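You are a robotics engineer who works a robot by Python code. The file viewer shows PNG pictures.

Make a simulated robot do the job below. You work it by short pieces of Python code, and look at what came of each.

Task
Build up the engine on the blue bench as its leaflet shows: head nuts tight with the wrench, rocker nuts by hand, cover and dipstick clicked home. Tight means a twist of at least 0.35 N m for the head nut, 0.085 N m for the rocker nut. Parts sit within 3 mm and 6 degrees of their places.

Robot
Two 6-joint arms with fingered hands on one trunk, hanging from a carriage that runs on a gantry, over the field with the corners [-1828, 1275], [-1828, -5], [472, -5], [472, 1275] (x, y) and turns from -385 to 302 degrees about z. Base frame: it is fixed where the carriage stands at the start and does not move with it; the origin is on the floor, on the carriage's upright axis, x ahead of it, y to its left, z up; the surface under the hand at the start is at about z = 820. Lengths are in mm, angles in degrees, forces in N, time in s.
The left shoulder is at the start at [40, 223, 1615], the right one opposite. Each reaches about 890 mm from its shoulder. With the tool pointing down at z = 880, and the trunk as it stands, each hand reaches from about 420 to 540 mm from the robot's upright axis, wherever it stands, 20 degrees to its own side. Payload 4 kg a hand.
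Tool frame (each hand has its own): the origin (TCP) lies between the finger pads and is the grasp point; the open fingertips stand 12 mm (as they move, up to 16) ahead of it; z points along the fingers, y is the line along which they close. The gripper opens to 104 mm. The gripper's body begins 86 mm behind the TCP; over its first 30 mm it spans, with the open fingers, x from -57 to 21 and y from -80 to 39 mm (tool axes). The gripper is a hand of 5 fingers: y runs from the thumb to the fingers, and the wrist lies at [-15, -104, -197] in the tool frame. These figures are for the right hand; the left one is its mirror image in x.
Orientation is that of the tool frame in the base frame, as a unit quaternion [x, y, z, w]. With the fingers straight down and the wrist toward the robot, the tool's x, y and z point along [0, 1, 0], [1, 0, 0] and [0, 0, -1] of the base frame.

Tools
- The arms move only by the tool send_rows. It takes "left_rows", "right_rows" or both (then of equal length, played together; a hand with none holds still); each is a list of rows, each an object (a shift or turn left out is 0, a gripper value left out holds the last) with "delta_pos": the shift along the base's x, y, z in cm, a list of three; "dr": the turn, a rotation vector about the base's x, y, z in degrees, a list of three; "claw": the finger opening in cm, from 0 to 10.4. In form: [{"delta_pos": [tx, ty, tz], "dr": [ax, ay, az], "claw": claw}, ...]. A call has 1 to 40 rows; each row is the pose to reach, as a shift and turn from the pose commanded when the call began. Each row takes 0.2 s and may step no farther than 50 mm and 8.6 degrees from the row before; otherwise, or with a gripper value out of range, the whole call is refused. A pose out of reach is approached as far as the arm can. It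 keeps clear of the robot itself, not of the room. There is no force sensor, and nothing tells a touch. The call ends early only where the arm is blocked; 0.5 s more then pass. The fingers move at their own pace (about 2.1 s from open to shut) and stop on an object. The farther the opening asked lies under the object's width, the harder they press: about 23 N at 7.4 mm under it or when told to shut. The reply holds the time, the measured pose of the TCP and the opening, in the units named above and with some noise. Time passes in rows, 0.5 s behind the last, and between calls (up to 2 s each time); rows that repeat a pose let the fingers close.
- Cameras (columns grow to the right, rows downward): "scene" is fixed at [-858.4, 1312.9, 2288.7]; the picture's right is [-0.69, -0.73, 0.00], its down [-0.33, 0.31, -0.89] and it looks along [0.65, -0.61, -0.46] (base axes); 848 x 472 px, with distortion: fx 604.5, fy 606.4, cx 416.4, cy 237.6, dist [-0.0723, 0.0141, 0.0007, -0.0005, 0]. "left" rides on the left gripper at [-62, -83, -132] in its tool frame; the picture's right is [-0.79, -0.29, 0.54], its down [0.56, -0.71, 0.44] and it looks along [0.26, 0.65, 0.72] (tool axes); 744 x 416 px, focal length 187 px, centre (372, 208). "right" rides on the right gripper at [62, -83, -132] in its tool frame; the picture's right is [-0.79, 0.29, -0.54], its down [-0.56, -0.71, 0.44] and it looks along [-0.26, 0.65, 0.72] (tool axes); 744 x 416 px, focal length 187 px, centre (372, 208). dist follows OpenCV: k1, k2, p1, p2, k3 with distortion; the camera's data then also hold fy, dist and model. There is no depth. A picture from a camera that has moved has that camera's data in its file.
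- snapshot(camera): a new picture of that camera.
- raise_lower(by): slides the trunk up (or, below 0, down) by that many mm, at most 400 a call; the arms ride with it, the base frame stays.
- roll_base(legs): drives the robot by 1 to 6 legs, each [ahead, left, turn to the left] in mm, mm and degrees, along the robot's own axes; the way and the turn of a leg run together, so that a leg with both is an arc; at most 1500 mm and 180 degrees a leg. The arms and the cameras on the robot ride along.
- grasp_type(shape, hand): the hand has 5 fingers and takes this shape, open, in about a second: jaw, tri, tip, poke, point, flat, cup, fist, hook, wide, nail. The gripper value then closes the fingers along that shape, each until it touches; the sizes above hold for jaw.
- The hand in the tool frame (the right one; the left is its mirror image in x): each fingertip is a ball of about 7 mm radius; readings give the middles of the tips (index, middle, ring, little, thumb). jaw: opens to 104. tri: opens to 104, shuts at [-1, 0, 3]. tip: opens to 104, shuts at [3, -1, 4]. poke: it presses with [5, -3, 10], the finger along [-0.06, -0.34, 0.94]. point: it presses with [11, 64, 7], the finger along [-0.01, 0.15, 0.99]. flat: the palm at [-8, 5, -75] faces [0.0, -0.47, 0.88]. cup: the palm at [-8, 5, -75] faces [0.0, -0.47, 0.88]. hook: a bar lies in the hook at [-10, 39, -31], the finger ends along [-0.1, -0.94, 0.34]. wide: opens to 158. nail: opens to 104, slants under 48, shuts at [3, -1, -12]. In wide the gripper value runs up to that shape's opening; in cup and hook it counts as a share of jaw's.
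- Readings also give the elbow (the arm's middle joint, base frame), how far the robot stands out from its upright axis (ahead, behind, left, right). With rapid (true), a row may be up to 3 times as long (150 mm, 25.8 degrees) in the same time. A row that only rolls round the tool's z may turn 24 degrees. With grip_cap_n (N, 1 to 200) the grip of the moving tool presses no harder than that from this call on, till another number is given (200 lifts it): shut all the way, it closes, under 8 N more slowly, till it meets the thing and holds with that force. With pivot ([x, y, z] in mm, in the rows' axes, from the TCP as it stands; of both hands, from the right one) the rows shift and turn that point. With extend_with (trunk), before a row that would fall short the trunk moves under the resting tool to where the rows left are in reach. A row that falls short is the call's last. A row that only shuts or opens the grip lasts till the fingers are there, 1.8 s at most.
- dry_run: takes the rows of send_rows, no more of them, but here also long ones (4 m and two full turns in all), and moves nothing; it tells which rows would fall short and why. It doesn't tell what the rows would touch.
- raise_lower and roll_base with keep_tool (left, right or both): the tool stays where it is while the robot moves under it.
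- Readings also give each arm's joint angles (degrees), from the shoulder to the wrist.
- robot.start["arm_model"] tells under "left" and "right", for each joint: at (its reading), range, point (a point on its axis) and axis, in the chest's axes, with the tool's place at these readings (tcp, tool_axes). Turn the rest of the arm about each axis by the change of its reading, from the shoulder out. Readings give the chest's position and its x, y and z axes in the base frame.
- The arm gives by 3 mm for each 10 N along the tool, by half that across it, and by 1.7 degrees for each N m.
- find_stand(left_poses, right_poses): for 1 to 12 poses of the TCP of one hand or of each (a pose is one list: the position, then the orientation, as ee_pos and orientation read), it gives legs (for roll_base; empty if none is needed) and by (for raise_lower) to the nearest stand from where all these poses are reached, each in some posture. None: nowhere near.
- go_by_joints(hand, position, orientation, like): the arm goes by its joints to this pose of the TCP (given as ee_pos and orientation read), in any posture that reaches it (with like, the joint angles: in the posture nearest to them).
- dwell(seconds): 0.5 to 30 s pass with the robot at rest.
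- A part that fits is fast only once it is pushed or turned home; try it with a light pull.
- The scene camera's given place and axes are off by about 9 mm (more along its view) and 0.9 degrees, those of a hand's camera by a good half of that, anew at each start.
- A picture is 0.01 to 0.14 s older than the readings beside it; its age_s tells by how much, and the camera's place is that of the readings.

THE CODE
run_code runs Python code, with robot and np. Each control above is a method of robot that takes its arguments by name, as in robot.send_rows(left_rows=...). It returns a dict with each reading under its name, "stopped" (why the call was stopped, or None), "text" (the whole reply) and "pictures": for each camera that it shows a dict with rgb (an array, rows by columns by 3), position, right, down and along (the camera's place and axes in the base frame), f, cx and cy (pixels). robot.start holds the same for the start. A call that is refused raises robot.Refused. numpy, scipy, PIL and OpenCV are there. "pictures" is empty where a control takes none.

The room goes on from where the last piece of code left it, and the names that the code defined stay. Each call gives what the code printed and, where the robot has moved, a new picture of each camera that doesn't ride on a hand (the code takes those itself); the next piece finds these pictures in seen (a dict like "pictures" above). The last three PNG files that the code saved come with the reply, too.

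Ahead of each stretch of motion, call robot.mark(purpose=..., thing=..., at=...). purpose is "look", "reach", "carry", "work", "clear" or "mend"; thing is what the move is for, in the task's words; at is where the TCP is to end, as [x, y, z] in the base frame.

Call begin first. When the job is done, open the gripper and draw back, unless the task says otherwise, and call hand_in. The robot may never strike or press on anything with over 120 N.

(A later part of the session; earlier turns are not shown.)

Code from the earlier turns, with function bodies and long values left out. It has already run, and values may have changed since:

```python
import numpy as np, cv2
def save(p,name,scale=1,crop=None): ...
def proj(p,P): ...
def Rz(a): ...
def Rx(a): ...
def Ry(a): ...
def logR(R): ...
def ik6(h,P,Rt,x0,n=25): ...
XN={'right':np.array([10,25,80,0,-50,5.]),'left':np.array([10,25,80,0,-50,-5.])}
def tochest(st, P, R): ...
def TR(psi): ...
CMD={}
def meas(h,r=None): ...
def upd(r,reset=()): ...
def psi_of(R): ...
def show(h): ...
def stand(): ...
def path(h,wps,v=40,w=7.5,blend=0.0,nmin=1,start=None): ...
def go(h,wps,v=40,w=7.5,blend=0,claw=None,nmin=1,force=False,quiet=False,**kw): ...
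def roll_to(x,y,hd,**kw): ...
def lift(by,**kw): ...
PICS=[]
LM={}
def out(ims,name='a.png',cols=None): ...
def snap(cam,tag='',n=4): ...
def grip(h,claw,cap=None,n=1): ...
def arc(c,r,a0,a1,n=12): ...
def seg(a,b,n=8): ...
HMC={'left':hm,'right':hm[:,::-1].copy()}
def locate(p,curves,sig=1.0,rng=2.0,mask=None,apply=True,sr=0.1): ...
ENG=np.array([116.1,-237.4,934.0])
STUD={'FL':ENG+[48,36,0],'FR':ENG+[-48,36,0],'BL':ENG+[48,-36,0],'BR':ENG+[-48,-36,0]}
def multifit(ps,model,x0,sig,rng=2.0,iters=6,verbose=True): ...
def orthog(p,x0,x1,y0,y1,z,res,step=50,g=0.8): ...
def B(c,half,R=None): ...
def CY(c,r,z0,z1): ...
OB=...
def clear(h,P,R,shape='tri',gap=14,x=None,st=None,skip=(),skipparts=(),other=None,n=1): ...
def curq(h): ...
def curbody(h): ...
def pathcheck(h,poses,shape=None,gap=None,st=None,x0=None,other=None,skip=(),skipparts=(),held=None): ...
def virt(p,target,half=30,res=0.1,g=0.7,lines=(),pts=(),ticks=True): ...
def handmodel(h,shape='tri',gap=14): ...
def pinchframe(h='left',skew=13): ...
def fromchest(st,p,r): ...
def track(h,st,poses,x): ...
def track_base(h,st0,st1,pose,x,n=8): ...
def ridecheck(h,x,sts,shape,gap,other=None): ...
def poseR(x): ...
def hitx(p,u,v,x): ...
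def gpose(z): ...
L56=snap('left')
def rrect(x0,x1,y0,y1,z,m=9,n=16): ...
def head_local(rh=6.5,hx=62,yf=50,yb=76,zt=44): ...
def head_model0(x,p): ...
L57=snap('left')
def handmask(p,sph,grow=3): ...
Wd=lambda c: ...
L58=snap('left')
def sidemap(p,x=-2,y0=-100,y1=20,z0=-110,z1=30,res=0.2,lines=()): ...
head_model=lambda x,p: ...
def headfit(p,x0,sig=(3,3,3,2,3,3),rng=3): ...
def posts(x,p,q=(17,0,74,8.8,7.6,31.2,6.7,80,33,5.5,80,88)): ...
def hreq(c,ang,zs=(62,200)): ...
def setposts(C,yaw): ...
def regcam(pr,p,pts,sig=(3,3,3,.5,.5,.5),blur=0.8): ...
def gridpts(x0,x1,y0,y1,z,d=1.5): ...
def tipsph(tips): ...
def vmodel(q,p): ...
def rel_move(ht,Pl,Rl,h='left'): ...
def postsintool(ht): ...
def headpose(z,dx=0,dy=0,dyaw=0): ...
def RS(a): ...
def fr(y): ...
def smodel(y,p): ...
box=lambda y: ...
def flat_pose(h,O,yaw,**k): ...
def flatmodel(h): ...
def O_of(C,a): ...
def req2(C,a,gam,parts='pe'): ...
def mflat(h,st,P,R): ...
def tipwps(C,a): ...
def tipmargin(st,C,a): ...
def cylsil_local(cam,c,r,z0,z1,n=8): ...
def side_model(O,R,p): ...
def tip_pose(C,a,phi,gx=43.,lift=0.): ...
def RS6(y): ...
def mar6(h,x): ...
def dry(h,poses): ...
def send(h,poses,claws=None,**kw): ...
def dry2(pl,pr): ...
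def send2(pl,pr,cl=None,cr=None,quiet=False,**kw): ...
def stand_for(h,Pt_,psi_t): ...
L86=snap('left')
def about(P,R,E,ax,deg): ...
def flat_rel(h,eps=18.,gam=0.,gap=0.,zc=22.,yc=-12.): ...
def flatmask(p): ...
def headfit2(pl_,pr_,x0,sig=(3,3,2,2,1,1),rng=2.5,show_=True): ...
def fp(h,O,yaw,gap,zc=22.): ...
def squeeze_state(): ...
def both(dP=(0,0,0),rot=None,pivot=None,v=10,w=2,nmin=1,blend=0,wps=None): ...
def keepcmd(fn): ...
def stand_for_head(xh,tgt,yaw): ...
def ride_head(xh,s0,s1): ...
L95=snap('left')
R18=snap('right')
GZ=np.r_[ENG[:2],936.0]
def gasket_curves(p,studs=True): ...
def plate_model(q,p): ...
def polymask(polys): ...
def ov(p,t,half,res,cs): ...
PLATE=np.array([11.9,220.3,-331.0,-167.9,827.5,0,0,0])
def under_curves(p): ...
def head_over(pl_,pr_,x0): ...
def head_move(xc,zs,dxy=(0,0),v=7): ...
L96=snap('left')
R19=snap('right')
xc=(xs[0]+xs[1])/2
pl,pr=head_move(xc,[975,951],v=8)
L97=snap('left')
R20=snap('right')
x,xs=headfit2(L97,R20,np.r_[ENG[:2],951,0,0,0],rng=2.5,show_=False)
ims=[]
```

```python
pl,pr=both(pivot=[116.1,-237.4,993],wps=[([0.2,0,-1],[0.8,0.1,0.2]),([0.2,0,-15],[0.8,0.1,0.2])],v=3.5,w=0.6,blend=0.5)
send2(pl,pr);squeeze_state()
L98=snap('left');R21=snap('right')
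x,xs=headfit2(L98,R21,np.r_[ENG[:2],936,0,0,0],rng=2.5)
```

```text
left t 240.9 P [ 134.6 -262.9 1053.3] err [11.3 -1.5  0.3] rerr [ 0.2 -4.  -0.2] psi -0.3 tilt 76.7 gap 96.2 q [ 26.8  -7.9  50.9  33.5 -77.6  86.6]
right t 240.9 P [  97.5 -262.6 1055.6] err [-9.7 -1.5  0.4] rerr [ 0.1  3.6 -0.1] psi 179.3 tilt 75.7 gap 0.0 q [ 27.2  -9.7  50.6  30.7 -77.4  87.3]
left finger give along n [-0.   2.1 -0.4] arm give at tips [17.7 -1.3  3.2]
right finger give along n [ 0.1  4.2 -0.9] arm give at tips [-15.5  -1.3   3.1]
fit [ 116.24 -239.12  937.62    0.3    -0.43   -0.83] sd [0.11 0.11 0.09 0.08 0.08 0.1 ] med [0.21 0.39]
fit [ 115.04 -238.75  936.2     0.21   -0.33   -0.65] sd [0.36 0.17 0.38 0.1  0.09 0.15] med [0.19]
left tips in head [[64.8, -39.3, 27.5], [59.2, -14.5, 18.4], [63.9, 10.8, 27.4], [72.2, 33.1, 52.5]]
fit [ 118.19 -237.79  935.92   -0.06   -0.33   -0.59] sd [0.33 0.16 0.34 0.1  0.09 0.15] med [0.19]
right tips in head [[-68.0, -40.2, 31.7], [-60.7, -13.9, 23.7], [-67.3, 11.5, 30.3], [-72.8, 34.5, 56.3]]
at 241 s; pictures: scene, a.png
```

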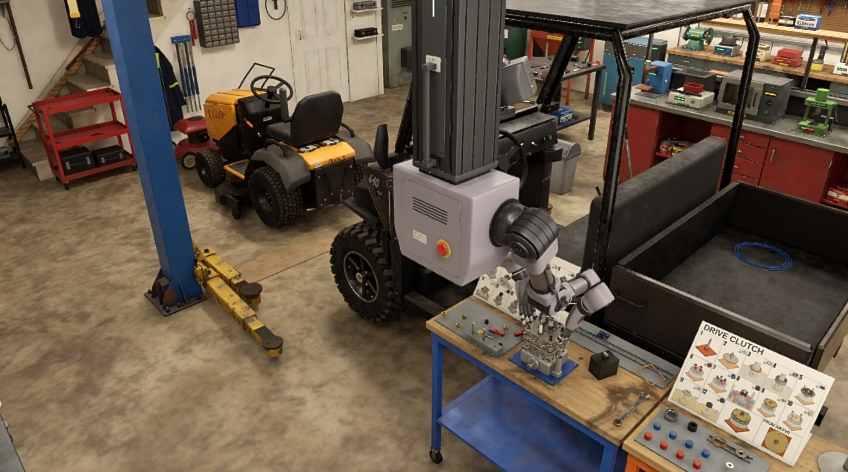

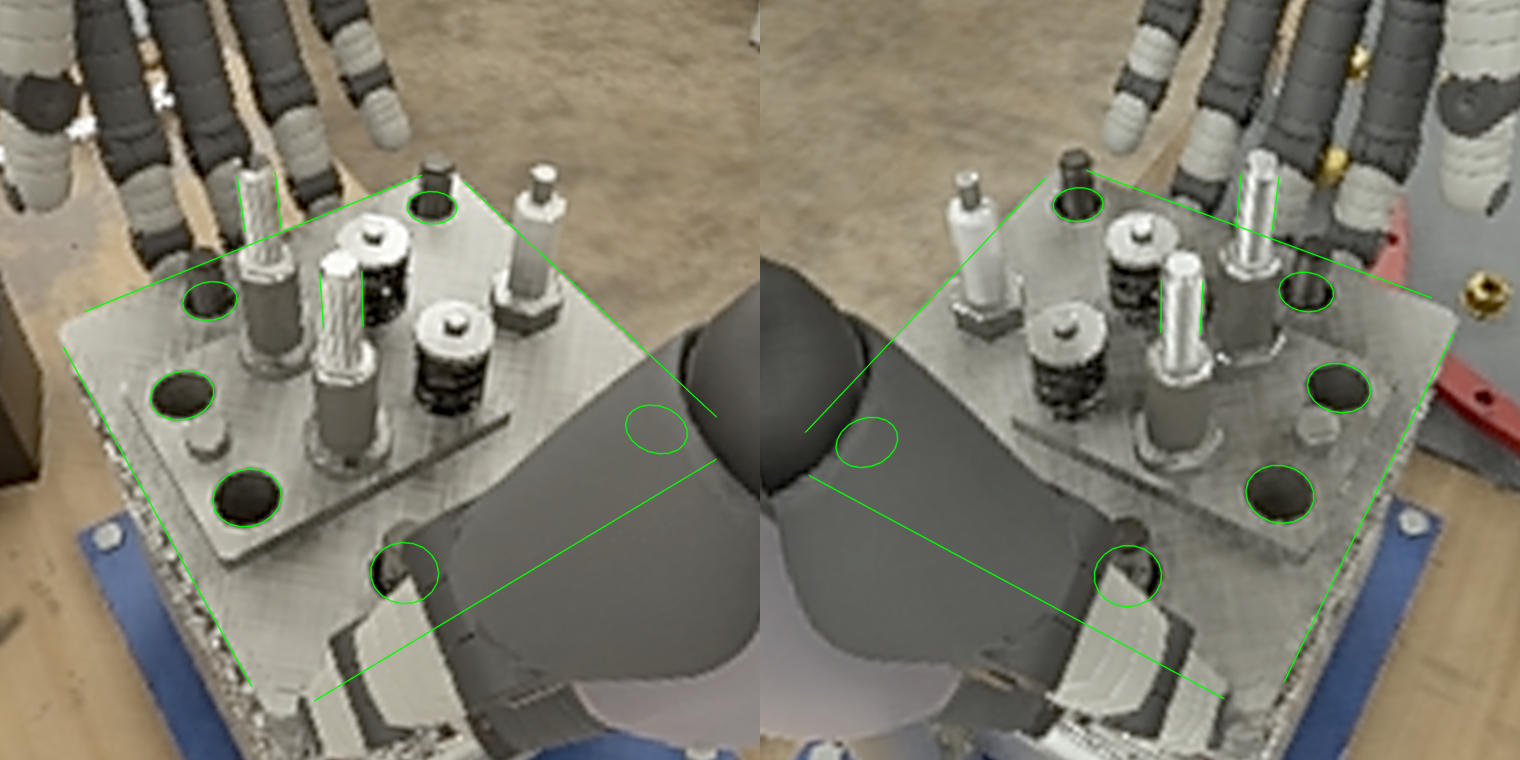

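```python
robot.mark(purpose='clear',thing='cylinder head',at=[float(v) for v in CMD['left'][0]+[70,0,20]])
o={}
for h,s in(('left',1),('right',-1)):
    P0,R0=CMD[h];o[h]=path(h,[(P0+[s*22,0,1.5],R0),(P0+[s*75,-12,14],R0)],v=12,blend=4)
send2(o['left'],o['right'])
L99=snap('left');R22=snap('right')
def head_only(p,x0): 
    p['mask']=flatmask(p);return multifit([p],head_model,x0,[2,2,2,1,1,1],rng=2.5)
for p in(L99,R22):
    s=1 if p['cam']=='left' else -1;xx=PLATE[1] if s>0 else PLATE[0]
    locate(p,[(seg([xx,-326,827.5],[xx,-175,827.5],24),0),(seg([xx-s*5,-331,827.5],[xx-s*70,-331,827.5],20),0)],sig=1.2,mask=flatmask(p))
    xi=head_only(p,np.r_[ENG[:2],936,0,0,0]);p['x']=xi
out([ov(p,[116+s*40,-250,945],70,0.175,head_model(p['x'],p)+[(GZ+c,0) for c in rrect(-62,62,-75.2,51,0)])[:800,:800] for p,s in((L99,1),(R22,-1))],'a.png')
```

```text
left t 242.9 P [ 198.  -272.6 1069.4] err [-0.3  0.8  2.4] rerr [-0.1 -0.1 -0.2] psi -0.5 tilt 80.5 gap 0.0 q [ 28.4  -0.1  50.6  43.9 -81.9  82.7]
right t 242.9 P [  32.4 -272.8 1069.8] err [0.2 0.3 0.6] rerr [-0.2  0.1 -0.1] psi 179.5 tilt 79.2 gap 0.0 q [ 29.   -1.8  50.4  41.2 -81.6  83.4]
fit [ 0.12  0.88 -0.01  0.04 -0.   -0.01] sd [0.64 0.58 1.17 0.09 0.09 0.09] n 33 / 33 med 0.1
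tool by camera [ 196.7 -271.6 1068.3] minus reading [-1.3  1.  -1.1] minus cmd [-1.7  1.8  1.3]
fit [ 113.7  -237.35  935.69    0.19   -0.12    0.3 ] sd [0.4  0.23 0.32 0.11 0.13 0.14] med [0.23]
fit [-0.58 -0.03 -0.17 -0.    0.03  0.01] sd [0.65 0.59 1.16 0.09 0.09 0.09] n 33 / 34 med 0.13
tool by camera [  32.5 -273.  1068.6] minus reading [ 0.1 -0.2 -1.2] minus cmd [ 0.3  0.1 -0.6]
fit [ 117.5  -237.29  935.14   -0.17   -0.13   -0.26] sd [0.42 0.22 0.34 0.11 0.13 0.16] med [0.21]
at 243 s; pictures: scene, a.png
```

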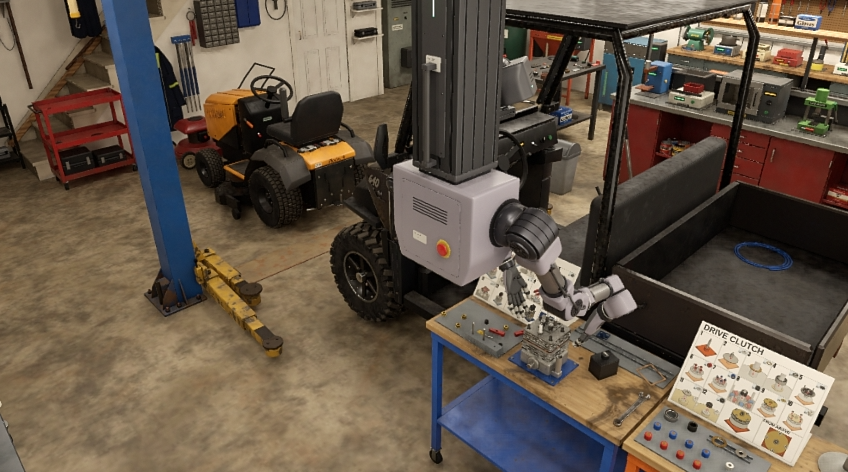

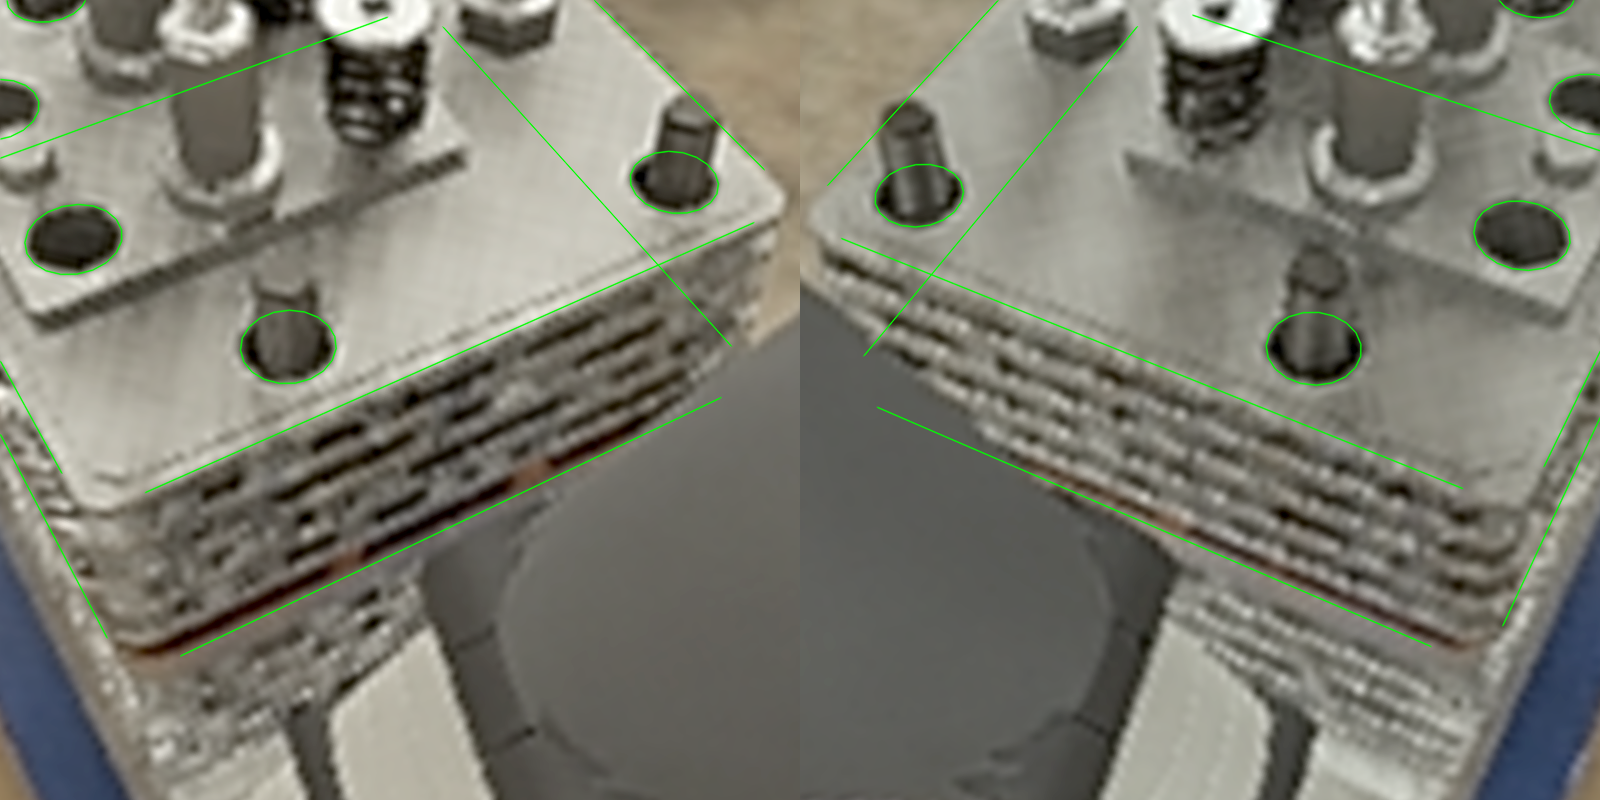

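```python
HO=np.r_[ENG[:2],935.7];OB['head']=B(HO+np.array([0,-12,22]),[62,63,22]);setposts(HO,0)
for k in('tapR','tapL','slvFL','slvBR'): OB.pop(k,None)
def bestviews(Tg,n=6,elev=(0,90),pics=None):
    c=[]
    for p in (pics or PICS):
        if p['cam']=='scene' or 'meas' not in p: continue
        d=np.array(Tg,float)-p['position'];z=d@p['along']
        if z<=0: continue
        u,v=proj(p,Tg)[0];el=np.degrees(np.arcsin(-d[2]/np.linalg.norm(d)))
        if 12<u<732 and 12<v<404 and HMC[p['cam']][int(v),int(u)]>0 and elev[0]<=el<=elev[1]: c.append((round(float(np.sqrt(z*np.linalg.norm(d)))),p['id'],round(float(el)),round(float(np.degrees(np.arctan2(-d[1],-d[0]))))))
    return sorted(c)[:n]
ims=[]
for nm in('nutC','nutA'):
    Tg=np.array(LM[nm],float)-[0,0,6];bv=bestviews(Tg,40);print(nm,LM[nm],bv[:12])
    seen_=[]
    for b in bv:
        if all(abs(b[2]-s[2])>6 or abs(b[3]-s[3])>15 for s in seen_): seen_.append(b)
    ims+=[virt(PICS[b[1]],Tg,half=18,res=0.09)[:400,:400] for b in seen_[:4]]
out(ims,'a.png',4)
im=[orthog(p,-285,-205,-385,-150,826,0.2,step=10) for p in(L56,L57,L58,L86)];out(im,'b.png')
```

```text
nutC [ 344.3 -309.5  837. ] [(133, 12, 80, -177), (142, 20, 44, 38), (151, 11, 82, -175), (160, 19, 49, 38), (163, 13, 83, -174), (216, 8, 48, 63), (216, 10, 48, 63), (232, 7, 71, 61), (282, 49, 20, -140), (287, 45, 22, -140), (291, 135, 83, -138), (307, 16, 43, 126)]
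nutA [ 489.1 -181.   837.4] [(122, 20, 72, -128), (142, 19, 74, -127), (165, 8, 67, 174), (165, 10, 67, 173), (222, 12, 34, -143), (237, 11, 38, -142), (246, 13, 40, -142), (255, 7, 67, -154), (356, 5, 62, 140), (437, 3, 67, 140), (496, 1, 57, -140), (521, 61, 12, -143)]
at 243 s; pictures: a.png, b.png
```

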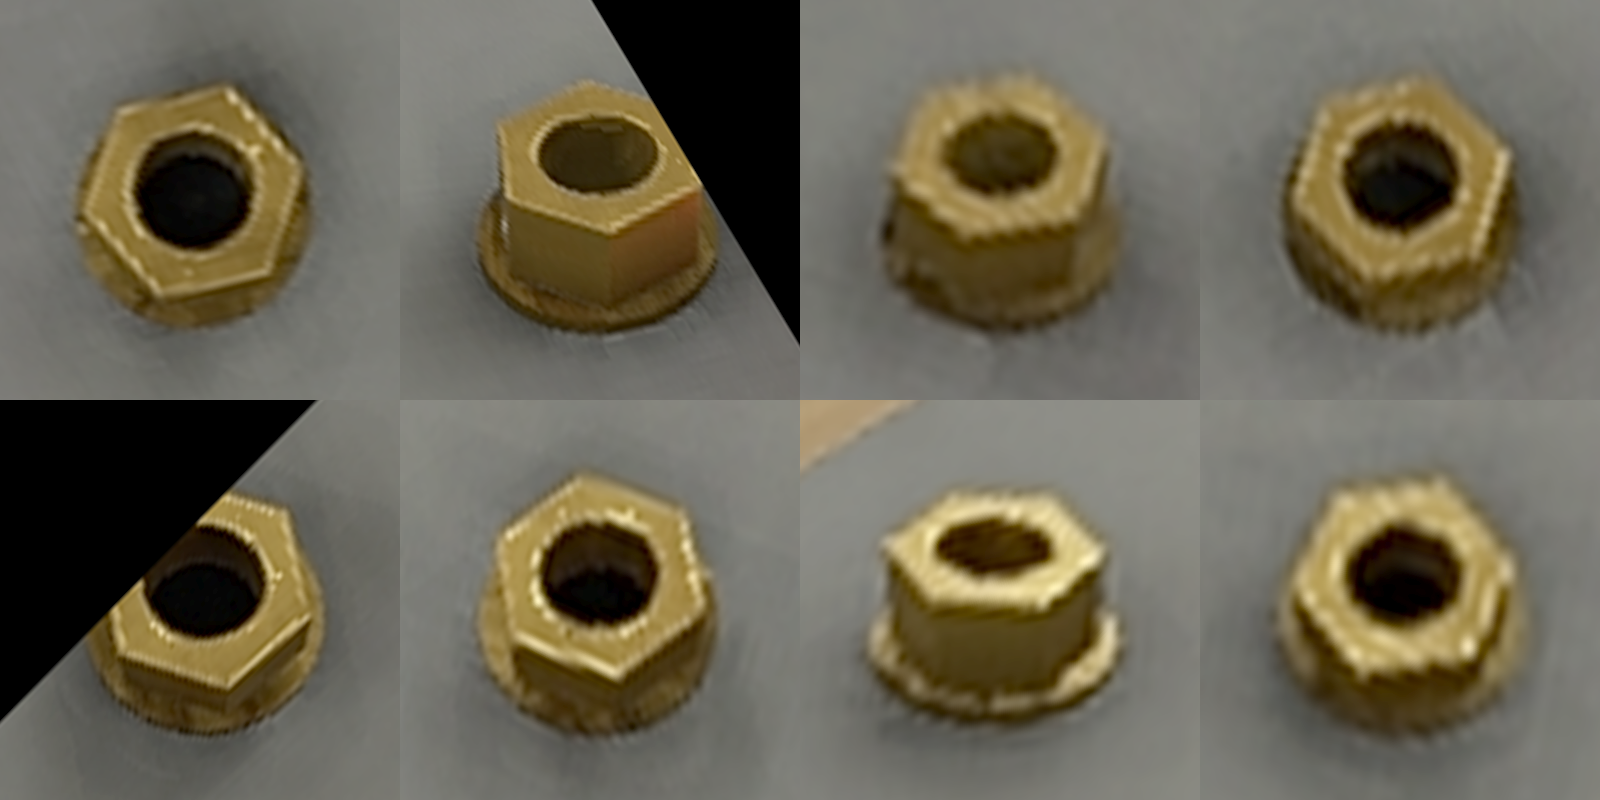

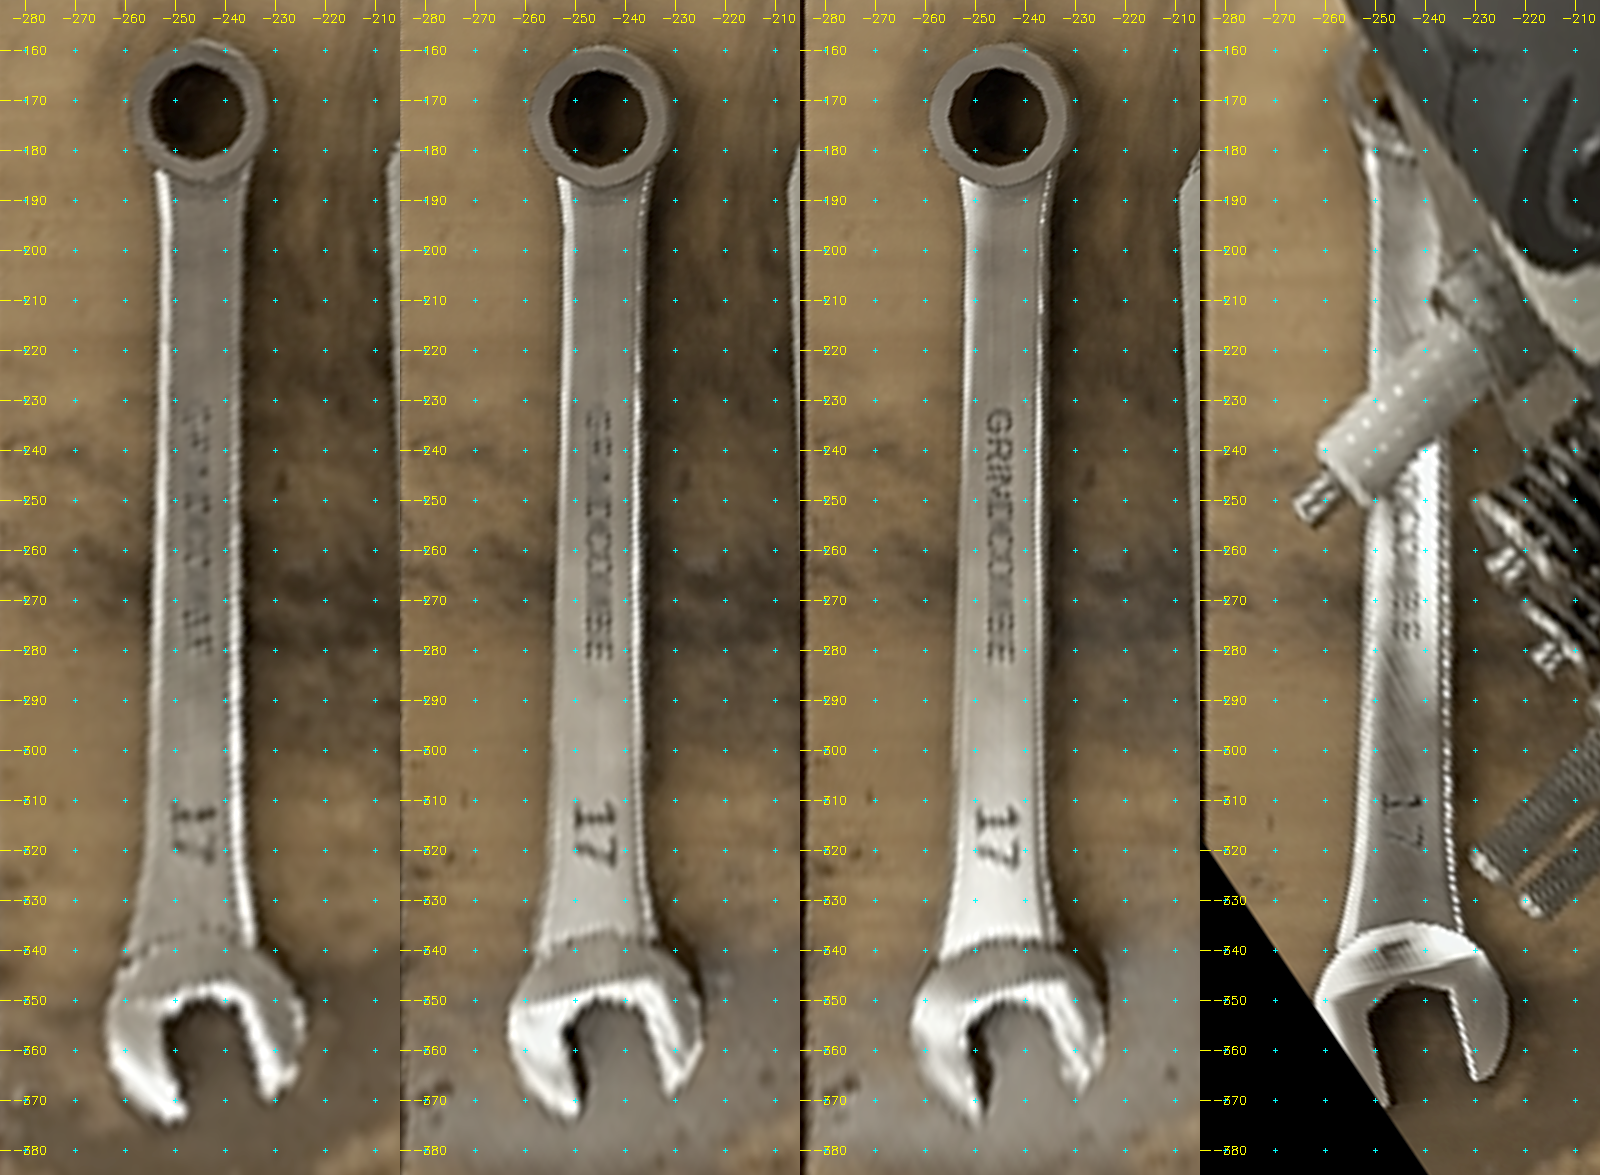

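```python
ZH=HO[2]+44
def free_psi(h,k,shape='tri',gap=26,z=ZH+15,tilt=0,need=1.5):
    hm=handmodel(h,shape,gap);o=[]
    for psi in range(-180,180,10):
        R=TR(psi);P=np.r_[STUD[k][:2],z]
        o.append((psi,clear(h,P,R,hm,skip=('head','studFL','studFR','studBL','studBR','block'))[0]))
    return o
for h in('right','left'):
    for k in STUD:
        for shape in('tri','tip'):
            o=free_psi(h,k,shape);print(h,k,shape,''.join('#' if c<0 else ('+' if c<3 else '.') for _,c in o))
print('psi from -180 in steps of 10')
def psi_range(h,st,P,step=10):
    o=[]
    for d in(1,-1):
        psi=st[2]+(20 if h=='right' else -20)*0;x_,e=ik6(h,*tochest(st,P,TR(psi)),XN[h],40)
        if e>0.5 or mar6(h,x_)<2: 
            psi=st[2]+(50 if h=='right' else -50);x_,e=ik6(h,*tochest(st,P,TR(psi)),XN[h]+[0,0,0,0,-20,-40],40)
            if e>0.5 or mar6(h,x_)<2: return None
        for i in range(30):
            x2,e=ik6(h,*tochest(st,P,TR(psi+d*step)),x_,25)
            if e>0.5 or mar6(h,x2)<2 or x2[2]<15 or np.abs(x2-x_).max()>35: break
            x_=x2;psi+=d*step
        o.append(psi)
    return o[::-1]
NUTS=['nutC','nutA','nutB','nutD']
for h,st_ in(('right',(470,200,-90,1540)),('right',(470,200,-75,1540)),('right',(430,160,-75,1540)),('right',(470,150,-90,1560)),('left',(0,200,-90,1540)),('left',(-60,180,-80,1540)),('left',(0,150,-100,1540))):
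    print(h,st_,[psi_range(h,st_,np.r_[STUD[k][:2],ZH+18]) for k in STUD],[psi_range(h,st_,np.array(LM[n])) for n in NUTS])
```

```text
right FL tri #####+##+........+###+++++........##
right FL tip #.+##+...........+###+++++........##
right FR tri ##+.......+##+#######.........+++.+#
right FR tip ##+.......+##+.###+...........+++.+#
right BL tri #######################+....########
right BL tip #######################+....########
right BR tri #######+...+########################
right BR tip #######+...+########################
left FL tri #####+##+.......+###+.+++.........##
left FL tip +###.+##+.......+###+.+++...........
left FR tri #+........+##+#######........+++++##
left FR tip #+...........+##+.###........+++++##
left BL tri #######+...+########################
left BL tip #######+...+########################
left BR tri ###########################....+####
left BR tip ###########################....+####
psi from -180 in steps of 10
right (470, 200, -90, 1540) [[-150, 20], [-230, 30], [-250, 50], [-260, 30]] [[-60, -30], None, None, None]
right (470, 200, -75, 1540) [[-205, 45], [-205, 55], [-205, 45], [-215, 45]] [[-145, -5], None, None, None]
right (430, 160, -75, 1540) [[-205, 45], [-205, 65], [-205, 45], [-205, 45]] [[-95, 15], None, None, None]
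right (470, 150, -90, 1560) [[-150, 30], [-230, 30], [-230, 30], [-250, 50]] [[-60, -20], None, None, None]
left (0, 200, -90, 1540) [[-200, -130], None, [-230, -120], None] [[-120, -30], [-120, 20], [-90, -20], None]
left (-60, 180, -80, 1540) [[-190, -120], None, [-230, -130], None] [[-90, -80], [-90, 0], None, None]
left (0, 150, -100, 1540) [[-210, -110], None, [-210, -100], None] [[-160, 20], [-150, -90], [-120, 30], None]
at 243 s; pictures: none, as the robot has not moved
```

```python
def pinch_pose(h,X,psi,tilt,G=None,pitch=0.):
    """tool pose whose pinch line (index to thumb) lies level along psi, centred on X; tilt>0 leans the hand to the little-finger side"""
    s=1 if h=='left' else -1;G=np.array([-3.*s,-1,3.5]) if G is None else G
    Rl=Rz(13*s)   # pinch frame in tool axes: its y runs from thumb tip to index tip
    Rw=TR(psi)@Ry(-tilt*s)@Rx(pitch);R=Rw@Rl.T
    return np.array(X,float)-R@G,R
P,R=pinch_pose('left',[0,0,0],0,25);print(P,R@np.array([0,0,-1.]),R@np.array([1.,0,0]),R@np.array([-6,26,0.]))
for k in STUD: OB['nut'+k]=CY(STUD[k],11,ZH,ZH+17)
for tilt in(0,20,30,40):
    for k in STUD:
        hm=handmodel('right','tip',25);o=''
        for psi in range(-180,180,10):
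            c=clear('right',*pinch_pose('right',np.r_[STUD[k][:2],ZH+12],psi,tilt),hm,skip=('stud'+k,'nut'+k))
            o+='#' if c[0]<0 else ('+' if c[0]<2.5 else '.')
        print(tilt,k,o)
```

```text
[0.3 4.3 1.8] [0.  0.4 0.9] [-0.2  0.9 -0.4] [26.7  0.  -0. ]
0 FL ##+.+##+.+........+###..++.........+
0 FR ###.........+##..###......++...++...
0 BL ######################++......######
0 BR ########+....+######################
20 FL .####+#############+...+............
20 FR #............+##+.######+######+.+##
20 BL ######################++.......#####
20 BR ######+......+######################
30 FL .+#################..++.............
30 FR .............+###+#############.+###
30 BL ######################++.......+####
30 BR ######.......+######################
40 FL ..####################+.............
40 FR ..............#####################+
40 BL #####################+++.......+####
40 BR #####+.......+######################
at 243 s; pictures: none, as the robot has not moved
```

```python
def hexpts(c,af,a,n=6,m=0.15):
    r=af/np.sqrt(3);V_=[np.array(c)+r*np.array([np.cos(t),np.sin(t),0]) for t in np.radians(a+30+60*np.arange(7))]
    return [seg(V_[i]+(V_[i+1]-V_[i])*m,V_[i+1]-(V_[i+1]-V_[i])*m,n) for i in range(6)]
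def nut_local(cam,a,af=17.3,hgt=14.,rb=5.15,rf=11.,flange=True):
    """visible edges of a nut in its own frame (origin at the foot); a = direction of a flat's normal"""
    cs=[arc([0,0,hgt],rb,0,360,20)]+hexpts([0,0,hgt],af,a)
    az=np.degrees(np.arctan2(cam[1],cam[0]))
    if flange: cs.append(arc([0,0,0.7],rf,az-70,az+70,14))
    return cs
def nut_model(y,p,**k):
    O=np.array([y[0],y[1],y[2]]);return [(O+c,0) for c in nut_local(p['position']-O,y[3],**k)]
def best_flat(ps,O,**k):
    sc=[]
    for a in range(0,60,3):
        s=0
        for p in ps:
            g=cv2.GaussianBlur(p['rgb'].astype(np.float32),(0,0),0.6);gx=cv2.Sobel(g,cv2.CV_32F,1,0);gy=cv2.Sobel(g,cv2.CV_32F,0,1)
            for c in hexpts(np.array(O)+[0,0,k.get('hgt',14)],k.get('af',17.3),a,n=8,m=0.05):
                uv=proj(p,c).astype(np.float32);t=uv[-1]-uv[0];t/=np.linalg.norm(t)
                d=cv2.remap(gx,uv[None,:,0],uv[None,:,1],cv2.INTER_LINEAR)[0]*t[1]-cv2.remap(gy,uv[None,:,0],uv[None,:,1],cv2.INTER_LINEAR)[0]*t[0]
                s+=np.linalg.norm(d.mean(0))
        sc.append((s,a))
    return max(sc)[1]
NUT={};ims=[]
for nm in NUTS:
    O=np.r_[np.array(LM[nm])[:2],823.3];ps=[PICS[b[1]] for b in bestviews(O,4,elev=(55,90))]
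    for p in ps: p['mask']=None
    a=best_flat(ps,O);NUT[nm]=multifit(ps,nut_model,np.r_[O,a],[1,1,.5,8],rng=1.2)
    ims+=[ov(p,O+[0,0,8],16,0.1,nut_model(NUT[nm],p))[:320,:320] for p in ps]
out(ims,'a.png',4)
```

```text
fit [ 344.19 -309.45  823.34   14.85] sd [0.03 0.03 0.15 0.63] med [0.3  0.19 0.19 0.1 ]
fit [ 489.51 -180.87  822.27   33.76] sd [0.05 0.03 0.15 0.6 ] med [0.25 0.32 0.17 0.29]
fit [ 513.92 -242.65  822.51   49.29] sd [0.08 0.05 0.19 0.8 ] med [0.18 0.21 0.22 0.28]
fit [ 585.   -198.25  823.22    5.01] sd [0.44 0.35 0.48 5.36] med [0.25]
at 243 s; pictures: a.png
```

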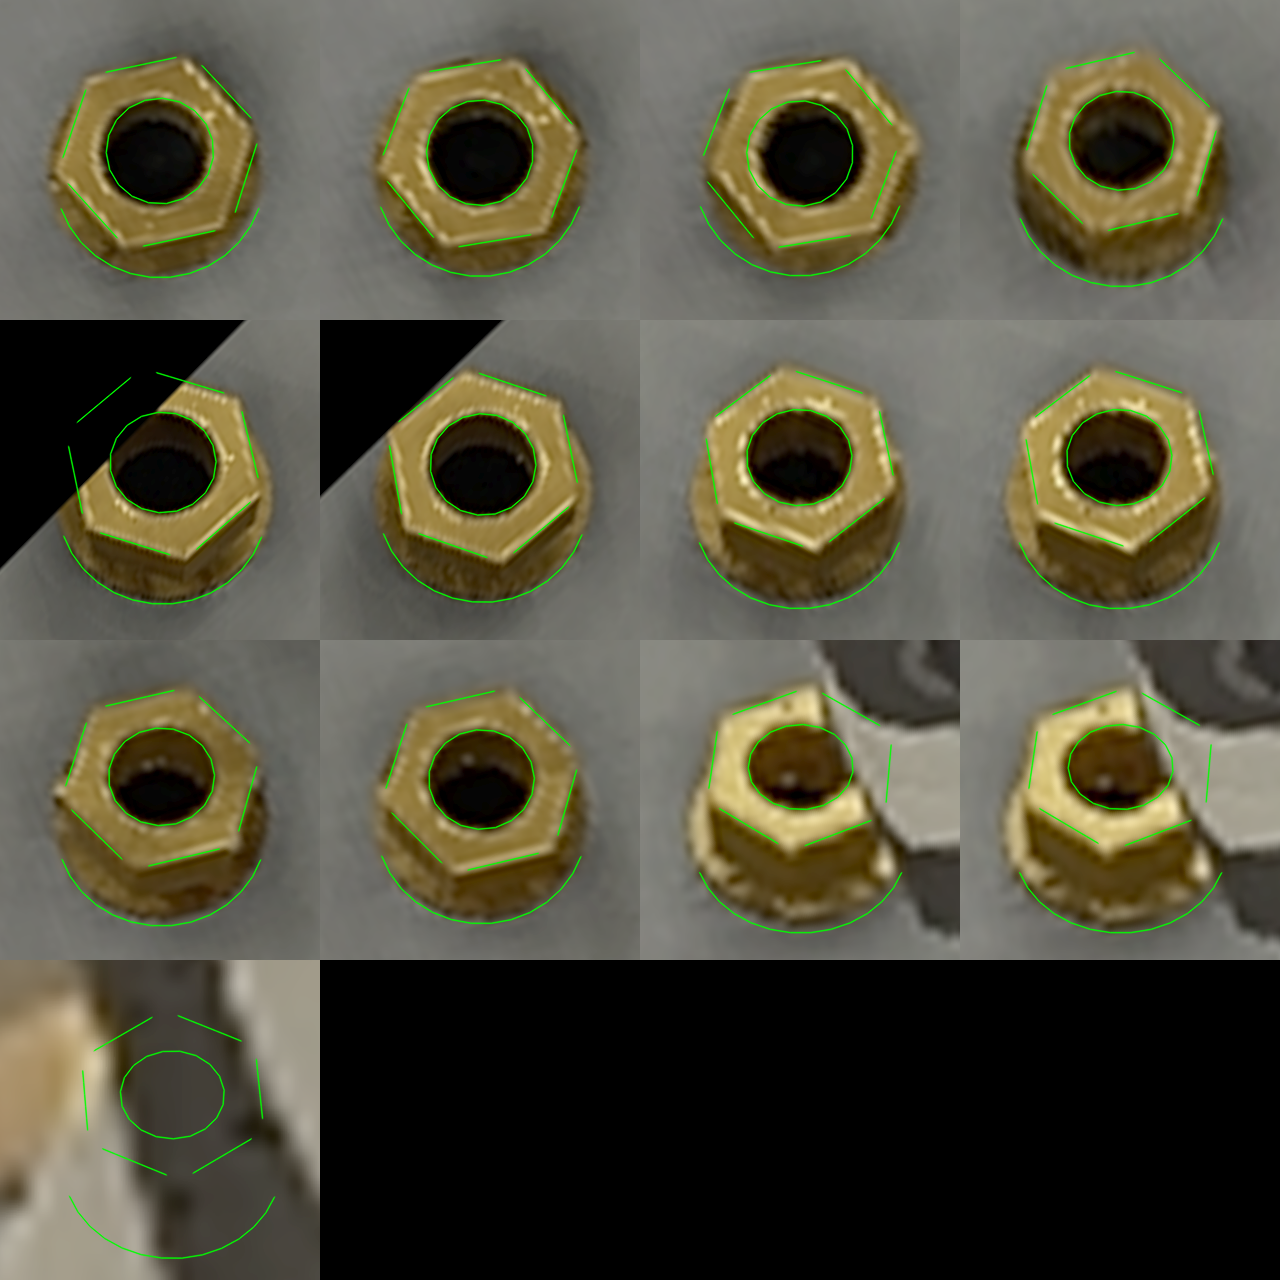

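```python
for k in STUD: OB.pop('nut'+k)
TILT=25
def mreach(h,st,P,R):
    best=(-99,None);p,r=tochest(st,P,R);yaw=(psi_of(r)+180)%360-180;sg=1 if h=='left' else -1
    for x0 in(XN[h]+[0,0,0,0,-10,sg*yaw*0.8],XN[h]+[0,0,0,-sg*yaw*0.3,-25,sg*yaw]):
        x_,e=ik6(h,p,r,x0,40)
        m=-min(e,200)/5 if e>0.5 else min(mar6(h,x_),(x_[2]-20)/2,-x_[4]-12)
        if m>best[0]: best=(m,x_)
        if m>0: break
    return best
def search_stand(groups,lo,hi,N=250,seed=0,top=4):
    """groups: list of lists of alternatives (h,P,R)"""
    rng=np.random.default_rng(seed);res=[];lo=np.array(lo,float);hi=np.array(hi,float)
    for i in range(N):
        if i>N*0.45 and res: st=np.clip(np.array(sorted(res,key=lambda r:-r[0])[rng.integers(min(3,len(res)))][1])+rng.normal(size=4)*(hi-lo)*0.07,lo,hi)
        else: st=rng.uniform(lo,hi)
        floor=max([r[0] for r in res]+[-25])-8;ms=[]
        for g in groups:
            ms.append(max(mreach(h,tuple(st),P,R)[0] for h,P,R in g))
            if ms[-1]<floor: break
        else: res.append((min(ms),tuple(st),ms))
    res.sort(key=lambda r:-r[0])
    for r in res[:top]: print(round(r[0],1),np.array(r[1]),np.round(r[2]))
    return res
at=lambda h,k,psi,z=ZH+14:(h,*pinch_pose(h,np.r_[STUD[k][:2],z],psi,TILT))
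pk=lambda h,n,psis:[(h,*pinch_pose(h,NUT[n][:3]+[0,0,11],p_,TILT)) for p_ in psis]
gL=[pk('left','nutD',(-120,-90,-60)),[at('left','BL',-65)],[at('left','BL',-125)],[at('left','FL',-60)],[at('left','FL',-120)],pk('left','nutB',(-130.7,-70.7,-10.7))]
resL=search_stand(gL,(-150,0,-120,1430),(250,330,-50,1620))
gR=[pk('right','nutA',(-146,-86,-26)),[at('right','BR',-55)],[at('right','BR',-115)],[at('right','FR',-60)],[at('right','FR',-180)],pk('right','nutC',(-105,-45,15))]
resR=search_stand(gR,(150,0,-120,1430),(472,330,-40,1620))
```

```text
10.2 [ -30.4  277.3 -104.2 1449.9] [10. 19. 40. 13. 29. 19.]
9.9 [ -39.8  302.4 -103.7 1430. ] [10. 21. 38. 17. 31. 18.]
8.8 [ -38.8  303.2 -100.5 1430. ] [ 9. 16. 35. 12. 33. 17.]
8.7 [ -25.1  283.2 -107.5 1457. ] [ 9. 23. 40. 17. 28. 19.]
17.0 [ 472.   330.   -64.9 1484.8] [18. 20. 17. 19. 23. 17.]
16.7 [ 472.   330.   -66.2 1480.2] [17. 20. 20. 20. 25. 18.]
16.3 [ 471.3  330.   -66.5 1476.4] [16. 20. 20. 20. 24. 19.]
16.3 [ 472.   330.   -66.6 1485.3] [16. 19. 21. 22. 25. 16.]
at 243 s; pictures: none, as the robot has not moved
```

```python
SL=(-30,277,-104,1452);st=stand()
for n in NUTS: OB[n]=CY(NUT[n][:2],11,823,837.5)
OB['blk1']=CY([422.9,-280.6],8.5,823,841);OB['blk2']=CY([284.6,-202],8.5,823,841)
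OB['rk1']=B([349.5,-257.4,831],[36,11,8]);OB['rk2']=B([276,-327.4,831],[11,36,8]);OB['dip']=B([370,-190,830],[50,12,8])
PSI_B=49.3-120
Pl,Rl=pinch_pose('left',NUT['nutB'][:3]+[0,0,11+140],PSI_B,TILT)
m,xl=mreach('left',st,Pl,Rl);print(m,xl,track_base('left',st,SL,(Pl,Rl),xl))
print('roll first',min(track('left',tuple(np.r_[np.array(st[:3])*(1-s)+np.array(SL[:3])*s,st[3]]),[(Pl,Rl)],xl)[0] for s in np.linspace(0,1,6)))
Pr,Rr=fromchest(st,np.array([380,-270,-470.]),tochest(st,np.zeros(3),TR(st[2]+10))[1]);print(Pr,mreach('right',st,Pr,Rr),fromchest(SL,*tochest(st,Pr,Rr))[0])
P0,R0=CMD['left'];pl=path('left',[(P0+[40,25,25],R0),(Pl,Rl)],v=35,w=7.5,blend=15)
P0,R0=CMD['right'];pr=path('right',[(P0+[-30,25,25],R0),(Pr,Rr)],v=35,w=7.5,blend=15)
print(pathcheck('left',pl,'tip',104),pathcheck('right',pr,'tip',104),dry2(pl+[pl[-1]]*(len(pr)-len(pl)),pr+[pr[-1]]*(len(pl)-len(pr))))
```

```text
19.560718413934534 [  7.7  17.8  60.3  29.9 -31.6  24.6] (np.float64(33.08710258366054), array([-32.9,  68.6,  84. ,  58.6, -17.1,  59.5]))
roll first -10.758038579252013
[-158.7 -112.4 1155.3] (np.float64(16.77167848183895), array([-16.3,   5.3, 124.9,   9.7, -71.7,  -6.8])) [-383.9  -26.4  982. ]
{'margin': 12.8, 'clear': (45.3, 'studBL', 'indextip', 0), 'jump': 10, 'n': 14, 'x': array([  7.7,  17.8,  60.3,  29.9, -31.6,  24.6])} {'margin': 10.8, 'clear': (47.7, 'studBR', 'indextip', 0), 'jump': 11, 'n': 19, 'x': array([-16.3,   5.3, 124.9,   9.7, -71.7,  -6.8])} (True, ['every row is in reach'])
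at 243 s; pictures: scene
```

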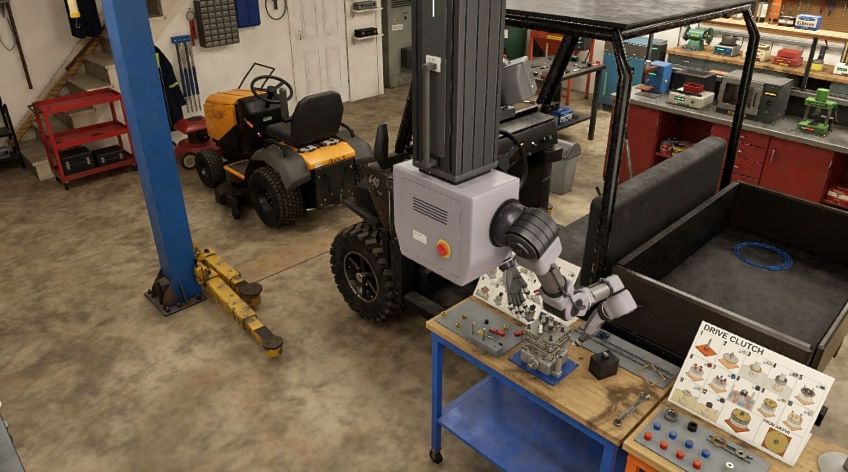

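```python
import inspect
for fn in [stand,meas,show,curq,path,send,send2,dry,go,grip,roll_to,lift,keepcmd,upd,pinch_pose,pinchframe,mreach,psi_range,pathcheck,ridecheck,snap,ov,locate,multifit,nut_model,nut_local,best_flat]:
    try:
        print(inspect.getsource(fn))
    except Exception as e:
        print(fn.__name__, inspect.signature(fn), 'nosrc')
```

```text
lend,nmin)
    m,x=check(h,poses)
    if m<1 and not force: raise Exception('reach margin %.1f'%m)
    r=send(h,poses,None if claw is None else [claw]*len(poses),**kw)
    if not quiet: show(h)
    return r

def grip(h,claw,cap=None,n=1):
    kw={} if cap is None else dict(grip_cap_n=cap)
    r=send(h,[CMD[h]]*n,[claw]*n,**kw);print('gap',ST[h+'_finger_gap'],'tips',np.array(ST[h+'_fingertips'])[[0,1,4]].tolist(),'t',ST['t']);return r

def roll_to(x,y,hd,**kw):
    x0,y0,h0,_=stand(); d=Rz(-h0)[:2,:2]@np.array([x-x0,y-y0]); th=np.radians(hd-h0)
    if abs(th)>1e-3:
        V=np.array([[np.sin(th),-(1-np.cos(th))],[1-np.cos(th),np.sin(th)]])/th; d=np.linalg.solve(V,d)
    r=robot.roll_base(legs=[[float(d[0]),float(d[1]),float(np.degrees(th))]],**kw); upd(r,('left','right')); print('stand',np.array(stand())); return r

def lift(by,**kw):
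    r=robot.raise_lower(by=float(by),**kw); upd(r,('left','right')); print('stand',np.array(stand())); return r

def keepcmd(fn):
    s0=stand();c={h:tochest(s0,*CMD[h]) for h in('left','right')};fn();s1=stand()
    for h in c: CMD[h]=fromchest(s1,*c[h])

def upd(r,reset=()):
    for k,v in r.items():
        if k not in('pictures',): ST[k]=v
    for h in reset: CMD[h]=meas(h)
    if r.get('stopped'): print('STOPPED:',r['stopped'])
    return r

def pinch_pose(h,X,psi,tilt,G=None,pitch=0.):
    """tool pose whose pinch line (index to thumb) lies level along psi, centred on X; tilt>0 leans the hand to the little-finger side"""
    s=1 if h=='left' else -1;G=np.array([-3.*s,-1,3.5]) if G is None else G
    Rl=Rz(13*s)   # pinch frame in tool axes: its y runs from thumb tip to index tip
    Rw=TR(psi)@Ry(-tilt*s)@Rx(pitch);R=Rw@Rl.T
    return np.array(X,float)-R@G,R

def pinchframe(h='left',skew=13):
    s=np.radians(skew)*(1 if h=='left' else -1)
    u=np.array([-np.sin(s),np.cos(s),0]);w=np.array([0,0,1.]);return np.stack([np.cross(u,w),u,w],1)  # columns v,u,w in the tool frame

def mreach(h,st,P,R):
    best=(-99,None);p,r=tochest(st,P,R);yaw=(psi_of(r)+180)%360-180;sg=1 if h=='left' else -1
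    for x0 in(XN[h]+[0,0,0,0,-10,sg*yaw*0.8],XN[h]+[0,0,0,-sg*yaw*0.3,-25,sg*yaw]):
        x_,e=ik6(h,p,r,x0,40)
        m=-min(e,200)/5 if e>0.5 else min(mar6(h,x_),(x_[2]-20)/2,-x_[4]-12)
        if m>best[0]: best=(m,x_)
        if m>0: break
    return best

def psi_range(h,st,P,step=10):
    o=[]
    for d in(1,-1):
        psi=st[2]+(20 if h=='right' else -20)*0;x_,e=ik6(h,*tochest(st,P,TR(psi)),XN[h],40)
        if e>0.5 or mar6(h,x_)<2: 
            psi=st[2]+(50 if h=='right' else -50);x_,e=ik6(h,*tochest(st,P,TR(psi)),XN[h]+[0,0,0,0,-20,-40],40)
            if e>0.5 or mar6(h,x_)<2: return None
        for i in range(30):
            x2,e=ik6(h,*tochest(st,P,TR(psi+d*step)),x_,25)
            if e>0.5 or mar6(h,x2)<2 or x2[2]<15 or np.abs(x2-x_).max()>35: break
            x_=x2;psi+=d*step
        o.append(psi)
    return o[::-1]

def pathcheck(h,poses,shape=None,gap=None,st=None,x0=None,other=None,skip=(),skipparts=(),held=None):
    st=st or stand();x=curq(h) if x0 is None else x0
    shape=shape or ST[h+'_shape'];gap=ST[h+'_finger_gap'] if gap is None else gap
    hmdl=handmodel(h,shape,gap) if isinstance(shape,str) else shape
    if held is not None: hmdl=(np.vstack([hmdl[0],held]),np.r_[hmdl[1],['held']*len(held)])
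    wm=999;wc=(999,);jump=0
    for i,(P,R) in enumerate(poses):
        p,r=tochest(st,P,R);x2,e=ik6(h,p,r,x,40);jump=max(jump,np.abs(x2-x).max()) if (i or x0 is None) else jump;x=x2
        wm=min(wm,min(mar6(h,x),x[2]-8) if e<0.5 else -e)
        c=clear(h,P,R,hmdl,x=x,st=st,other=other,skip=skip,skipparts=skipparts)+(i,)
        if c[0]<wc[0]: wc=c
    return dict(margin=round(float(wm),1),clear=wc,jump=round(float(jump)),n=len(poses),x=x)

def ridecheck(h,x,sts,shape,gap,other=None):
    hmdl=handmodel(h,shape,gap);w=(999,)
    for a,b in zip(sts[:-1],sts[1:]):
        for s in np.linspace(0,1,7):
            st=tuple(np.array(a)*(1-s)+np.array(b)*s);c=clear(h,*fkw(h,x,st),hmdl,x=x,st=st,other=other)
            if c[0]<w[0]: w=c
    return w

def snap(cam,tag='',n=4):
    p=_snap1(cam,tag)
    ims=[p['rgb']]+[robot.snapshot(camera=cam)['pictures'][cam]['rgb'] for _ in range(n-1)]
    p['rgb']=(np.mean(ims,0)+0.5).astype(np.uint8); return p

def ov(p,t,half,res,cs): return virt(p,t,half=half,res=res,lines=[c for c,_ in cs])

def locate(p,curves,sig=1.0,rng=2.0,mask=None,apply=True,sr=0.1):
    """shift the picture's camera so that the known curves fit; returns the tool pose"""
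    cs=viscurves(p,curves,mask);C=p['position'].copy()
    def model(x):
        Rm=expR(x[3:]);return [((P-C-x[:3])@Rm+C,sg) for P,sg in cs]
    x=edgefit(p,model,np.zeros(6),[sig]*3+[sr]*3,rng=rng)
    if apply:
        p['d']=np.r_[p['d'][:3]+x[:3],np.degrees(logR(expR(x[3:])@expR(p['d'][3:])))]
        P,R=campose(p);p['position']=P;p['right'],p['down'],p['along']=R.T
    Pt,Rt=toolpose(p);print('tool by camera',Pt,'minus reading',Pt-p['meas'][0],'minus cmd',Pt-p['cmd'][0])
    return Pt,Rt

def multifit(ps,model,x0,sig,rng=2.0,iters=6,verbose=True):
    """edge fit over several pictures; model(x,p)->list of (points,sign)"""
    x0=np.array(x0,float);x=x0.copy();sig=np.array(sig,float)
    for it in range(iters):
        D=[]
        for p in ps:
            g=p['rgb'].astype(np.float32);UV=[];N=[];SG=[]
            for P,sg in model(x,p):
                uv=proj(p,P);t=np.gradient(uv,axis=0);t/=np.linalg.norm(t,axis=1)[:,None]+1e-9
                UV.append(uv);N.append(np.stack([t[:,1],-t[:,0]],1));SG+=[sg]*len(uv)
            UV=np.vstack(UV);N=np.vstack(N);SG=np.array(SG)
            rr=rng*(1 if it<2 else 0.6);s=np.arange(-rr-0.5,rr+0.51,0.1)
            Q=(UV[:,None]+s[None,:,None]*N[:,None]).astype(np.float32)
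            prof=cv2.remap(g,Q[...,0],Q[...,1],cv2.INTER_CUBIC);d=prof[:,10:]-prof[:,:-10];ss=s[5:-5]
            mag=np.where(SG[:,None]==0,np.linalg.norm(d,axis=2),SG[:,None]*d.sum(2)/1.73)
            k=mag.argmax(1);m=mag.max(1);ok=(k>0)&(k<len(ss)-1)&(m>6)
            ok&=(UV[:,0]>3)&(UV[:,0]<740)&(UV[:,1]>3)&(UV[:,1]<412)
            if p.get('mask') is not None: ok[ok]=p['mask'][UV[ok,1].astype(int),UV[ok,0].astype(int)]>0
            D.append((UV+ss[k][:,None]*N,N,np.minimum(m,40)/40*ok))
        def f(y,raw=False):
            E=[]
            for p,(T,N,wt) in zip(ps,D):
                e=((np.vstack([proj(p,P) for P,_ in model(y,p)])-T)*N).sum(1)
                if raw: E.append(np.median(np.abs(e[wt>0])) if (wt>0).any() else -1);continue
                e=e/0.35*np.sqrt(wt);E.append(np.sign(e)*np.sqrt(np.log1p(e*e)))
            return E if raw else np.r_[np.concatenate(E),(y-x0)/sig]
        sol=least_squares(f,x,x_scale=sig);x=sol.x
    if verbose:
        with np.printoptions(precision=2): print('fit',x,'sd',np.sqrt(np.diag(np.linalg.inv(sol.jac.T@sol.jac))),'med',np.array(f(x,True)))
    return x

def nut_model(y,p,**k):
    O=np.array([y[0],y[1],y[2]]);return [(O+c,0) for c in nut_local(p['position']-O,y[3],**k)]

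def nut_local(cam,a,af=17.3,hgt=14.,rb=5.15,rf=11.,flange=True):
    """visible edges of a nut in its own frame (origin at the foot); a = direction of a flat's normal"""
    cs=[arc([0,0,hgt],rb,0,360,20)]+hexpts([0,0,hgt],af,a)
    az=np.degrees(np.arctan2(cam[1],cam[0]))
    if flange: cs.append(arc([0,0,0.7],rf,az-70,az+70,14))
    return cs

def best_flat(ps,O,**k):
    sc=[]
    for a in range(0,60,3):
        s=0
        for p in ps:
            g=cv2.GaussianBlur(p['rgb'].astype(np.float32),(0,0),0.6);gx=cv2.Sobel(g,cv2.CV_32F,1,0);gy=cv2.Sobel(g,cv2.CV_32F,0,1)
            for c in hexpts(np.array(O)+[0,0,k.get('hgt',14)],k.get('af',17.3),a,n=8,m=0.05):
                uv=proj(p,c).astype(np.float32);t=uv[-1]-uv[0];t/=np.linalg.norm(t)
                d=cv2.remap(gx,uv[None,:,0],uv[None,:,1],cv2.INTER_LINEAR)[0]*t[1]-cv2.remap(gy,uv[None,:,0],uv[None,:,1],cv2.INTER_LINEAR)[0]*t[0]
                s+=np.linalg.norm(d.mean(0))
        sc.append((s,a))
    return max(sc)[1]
at 243 s; pictures: none, as the robot has not moved
```

```python
print(len(pl),len(pr));print(pl[0][0],pl[-1][0],pr[0][0],pr[-1][0]);print(Pl,Pr,PSI_B,TILT,SL)
print(dry2(pl,pr))
print(pathcheck('left',pl,'tip',30,other=curbody('right')));print(pathcheck('right',pr,'tip',30,other=curbody('left')))
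print(NUT); print(STUD)
s=snap('scene');save(s,'a.png',2)
```

```text
14 19
[ 211.4 -265.2 1075.1] [ 518.1 -241.5  975.3] [  21.1 -263.9 1078.4] [-158.7 -112.4 1155.3]
[ 518.1 -241.5  975.3] [-158.7 -112.4 1155.3] -70.7 25 (-30, 277, -104, 1452)
Traceback (most recent call last):
  File "code189", line 2, in <module>
    print(dry2(pl,pr))
          ~~~~^^^^^^^
  File "code159", line 18, in dry2
    r=robot.dry_run(left_rows=rows_from('left',pl[:40]),right_rows=rows_from('right',pr[:40]));t=[l for l in r['text'].split('\n') if 'fingertips' not in l];return all('every row is in reach' in l for l in t),t
Refused: give rows for one hand, or as many for the one as for the other
at 243 s; pictures: none, as the robot has not moved
```

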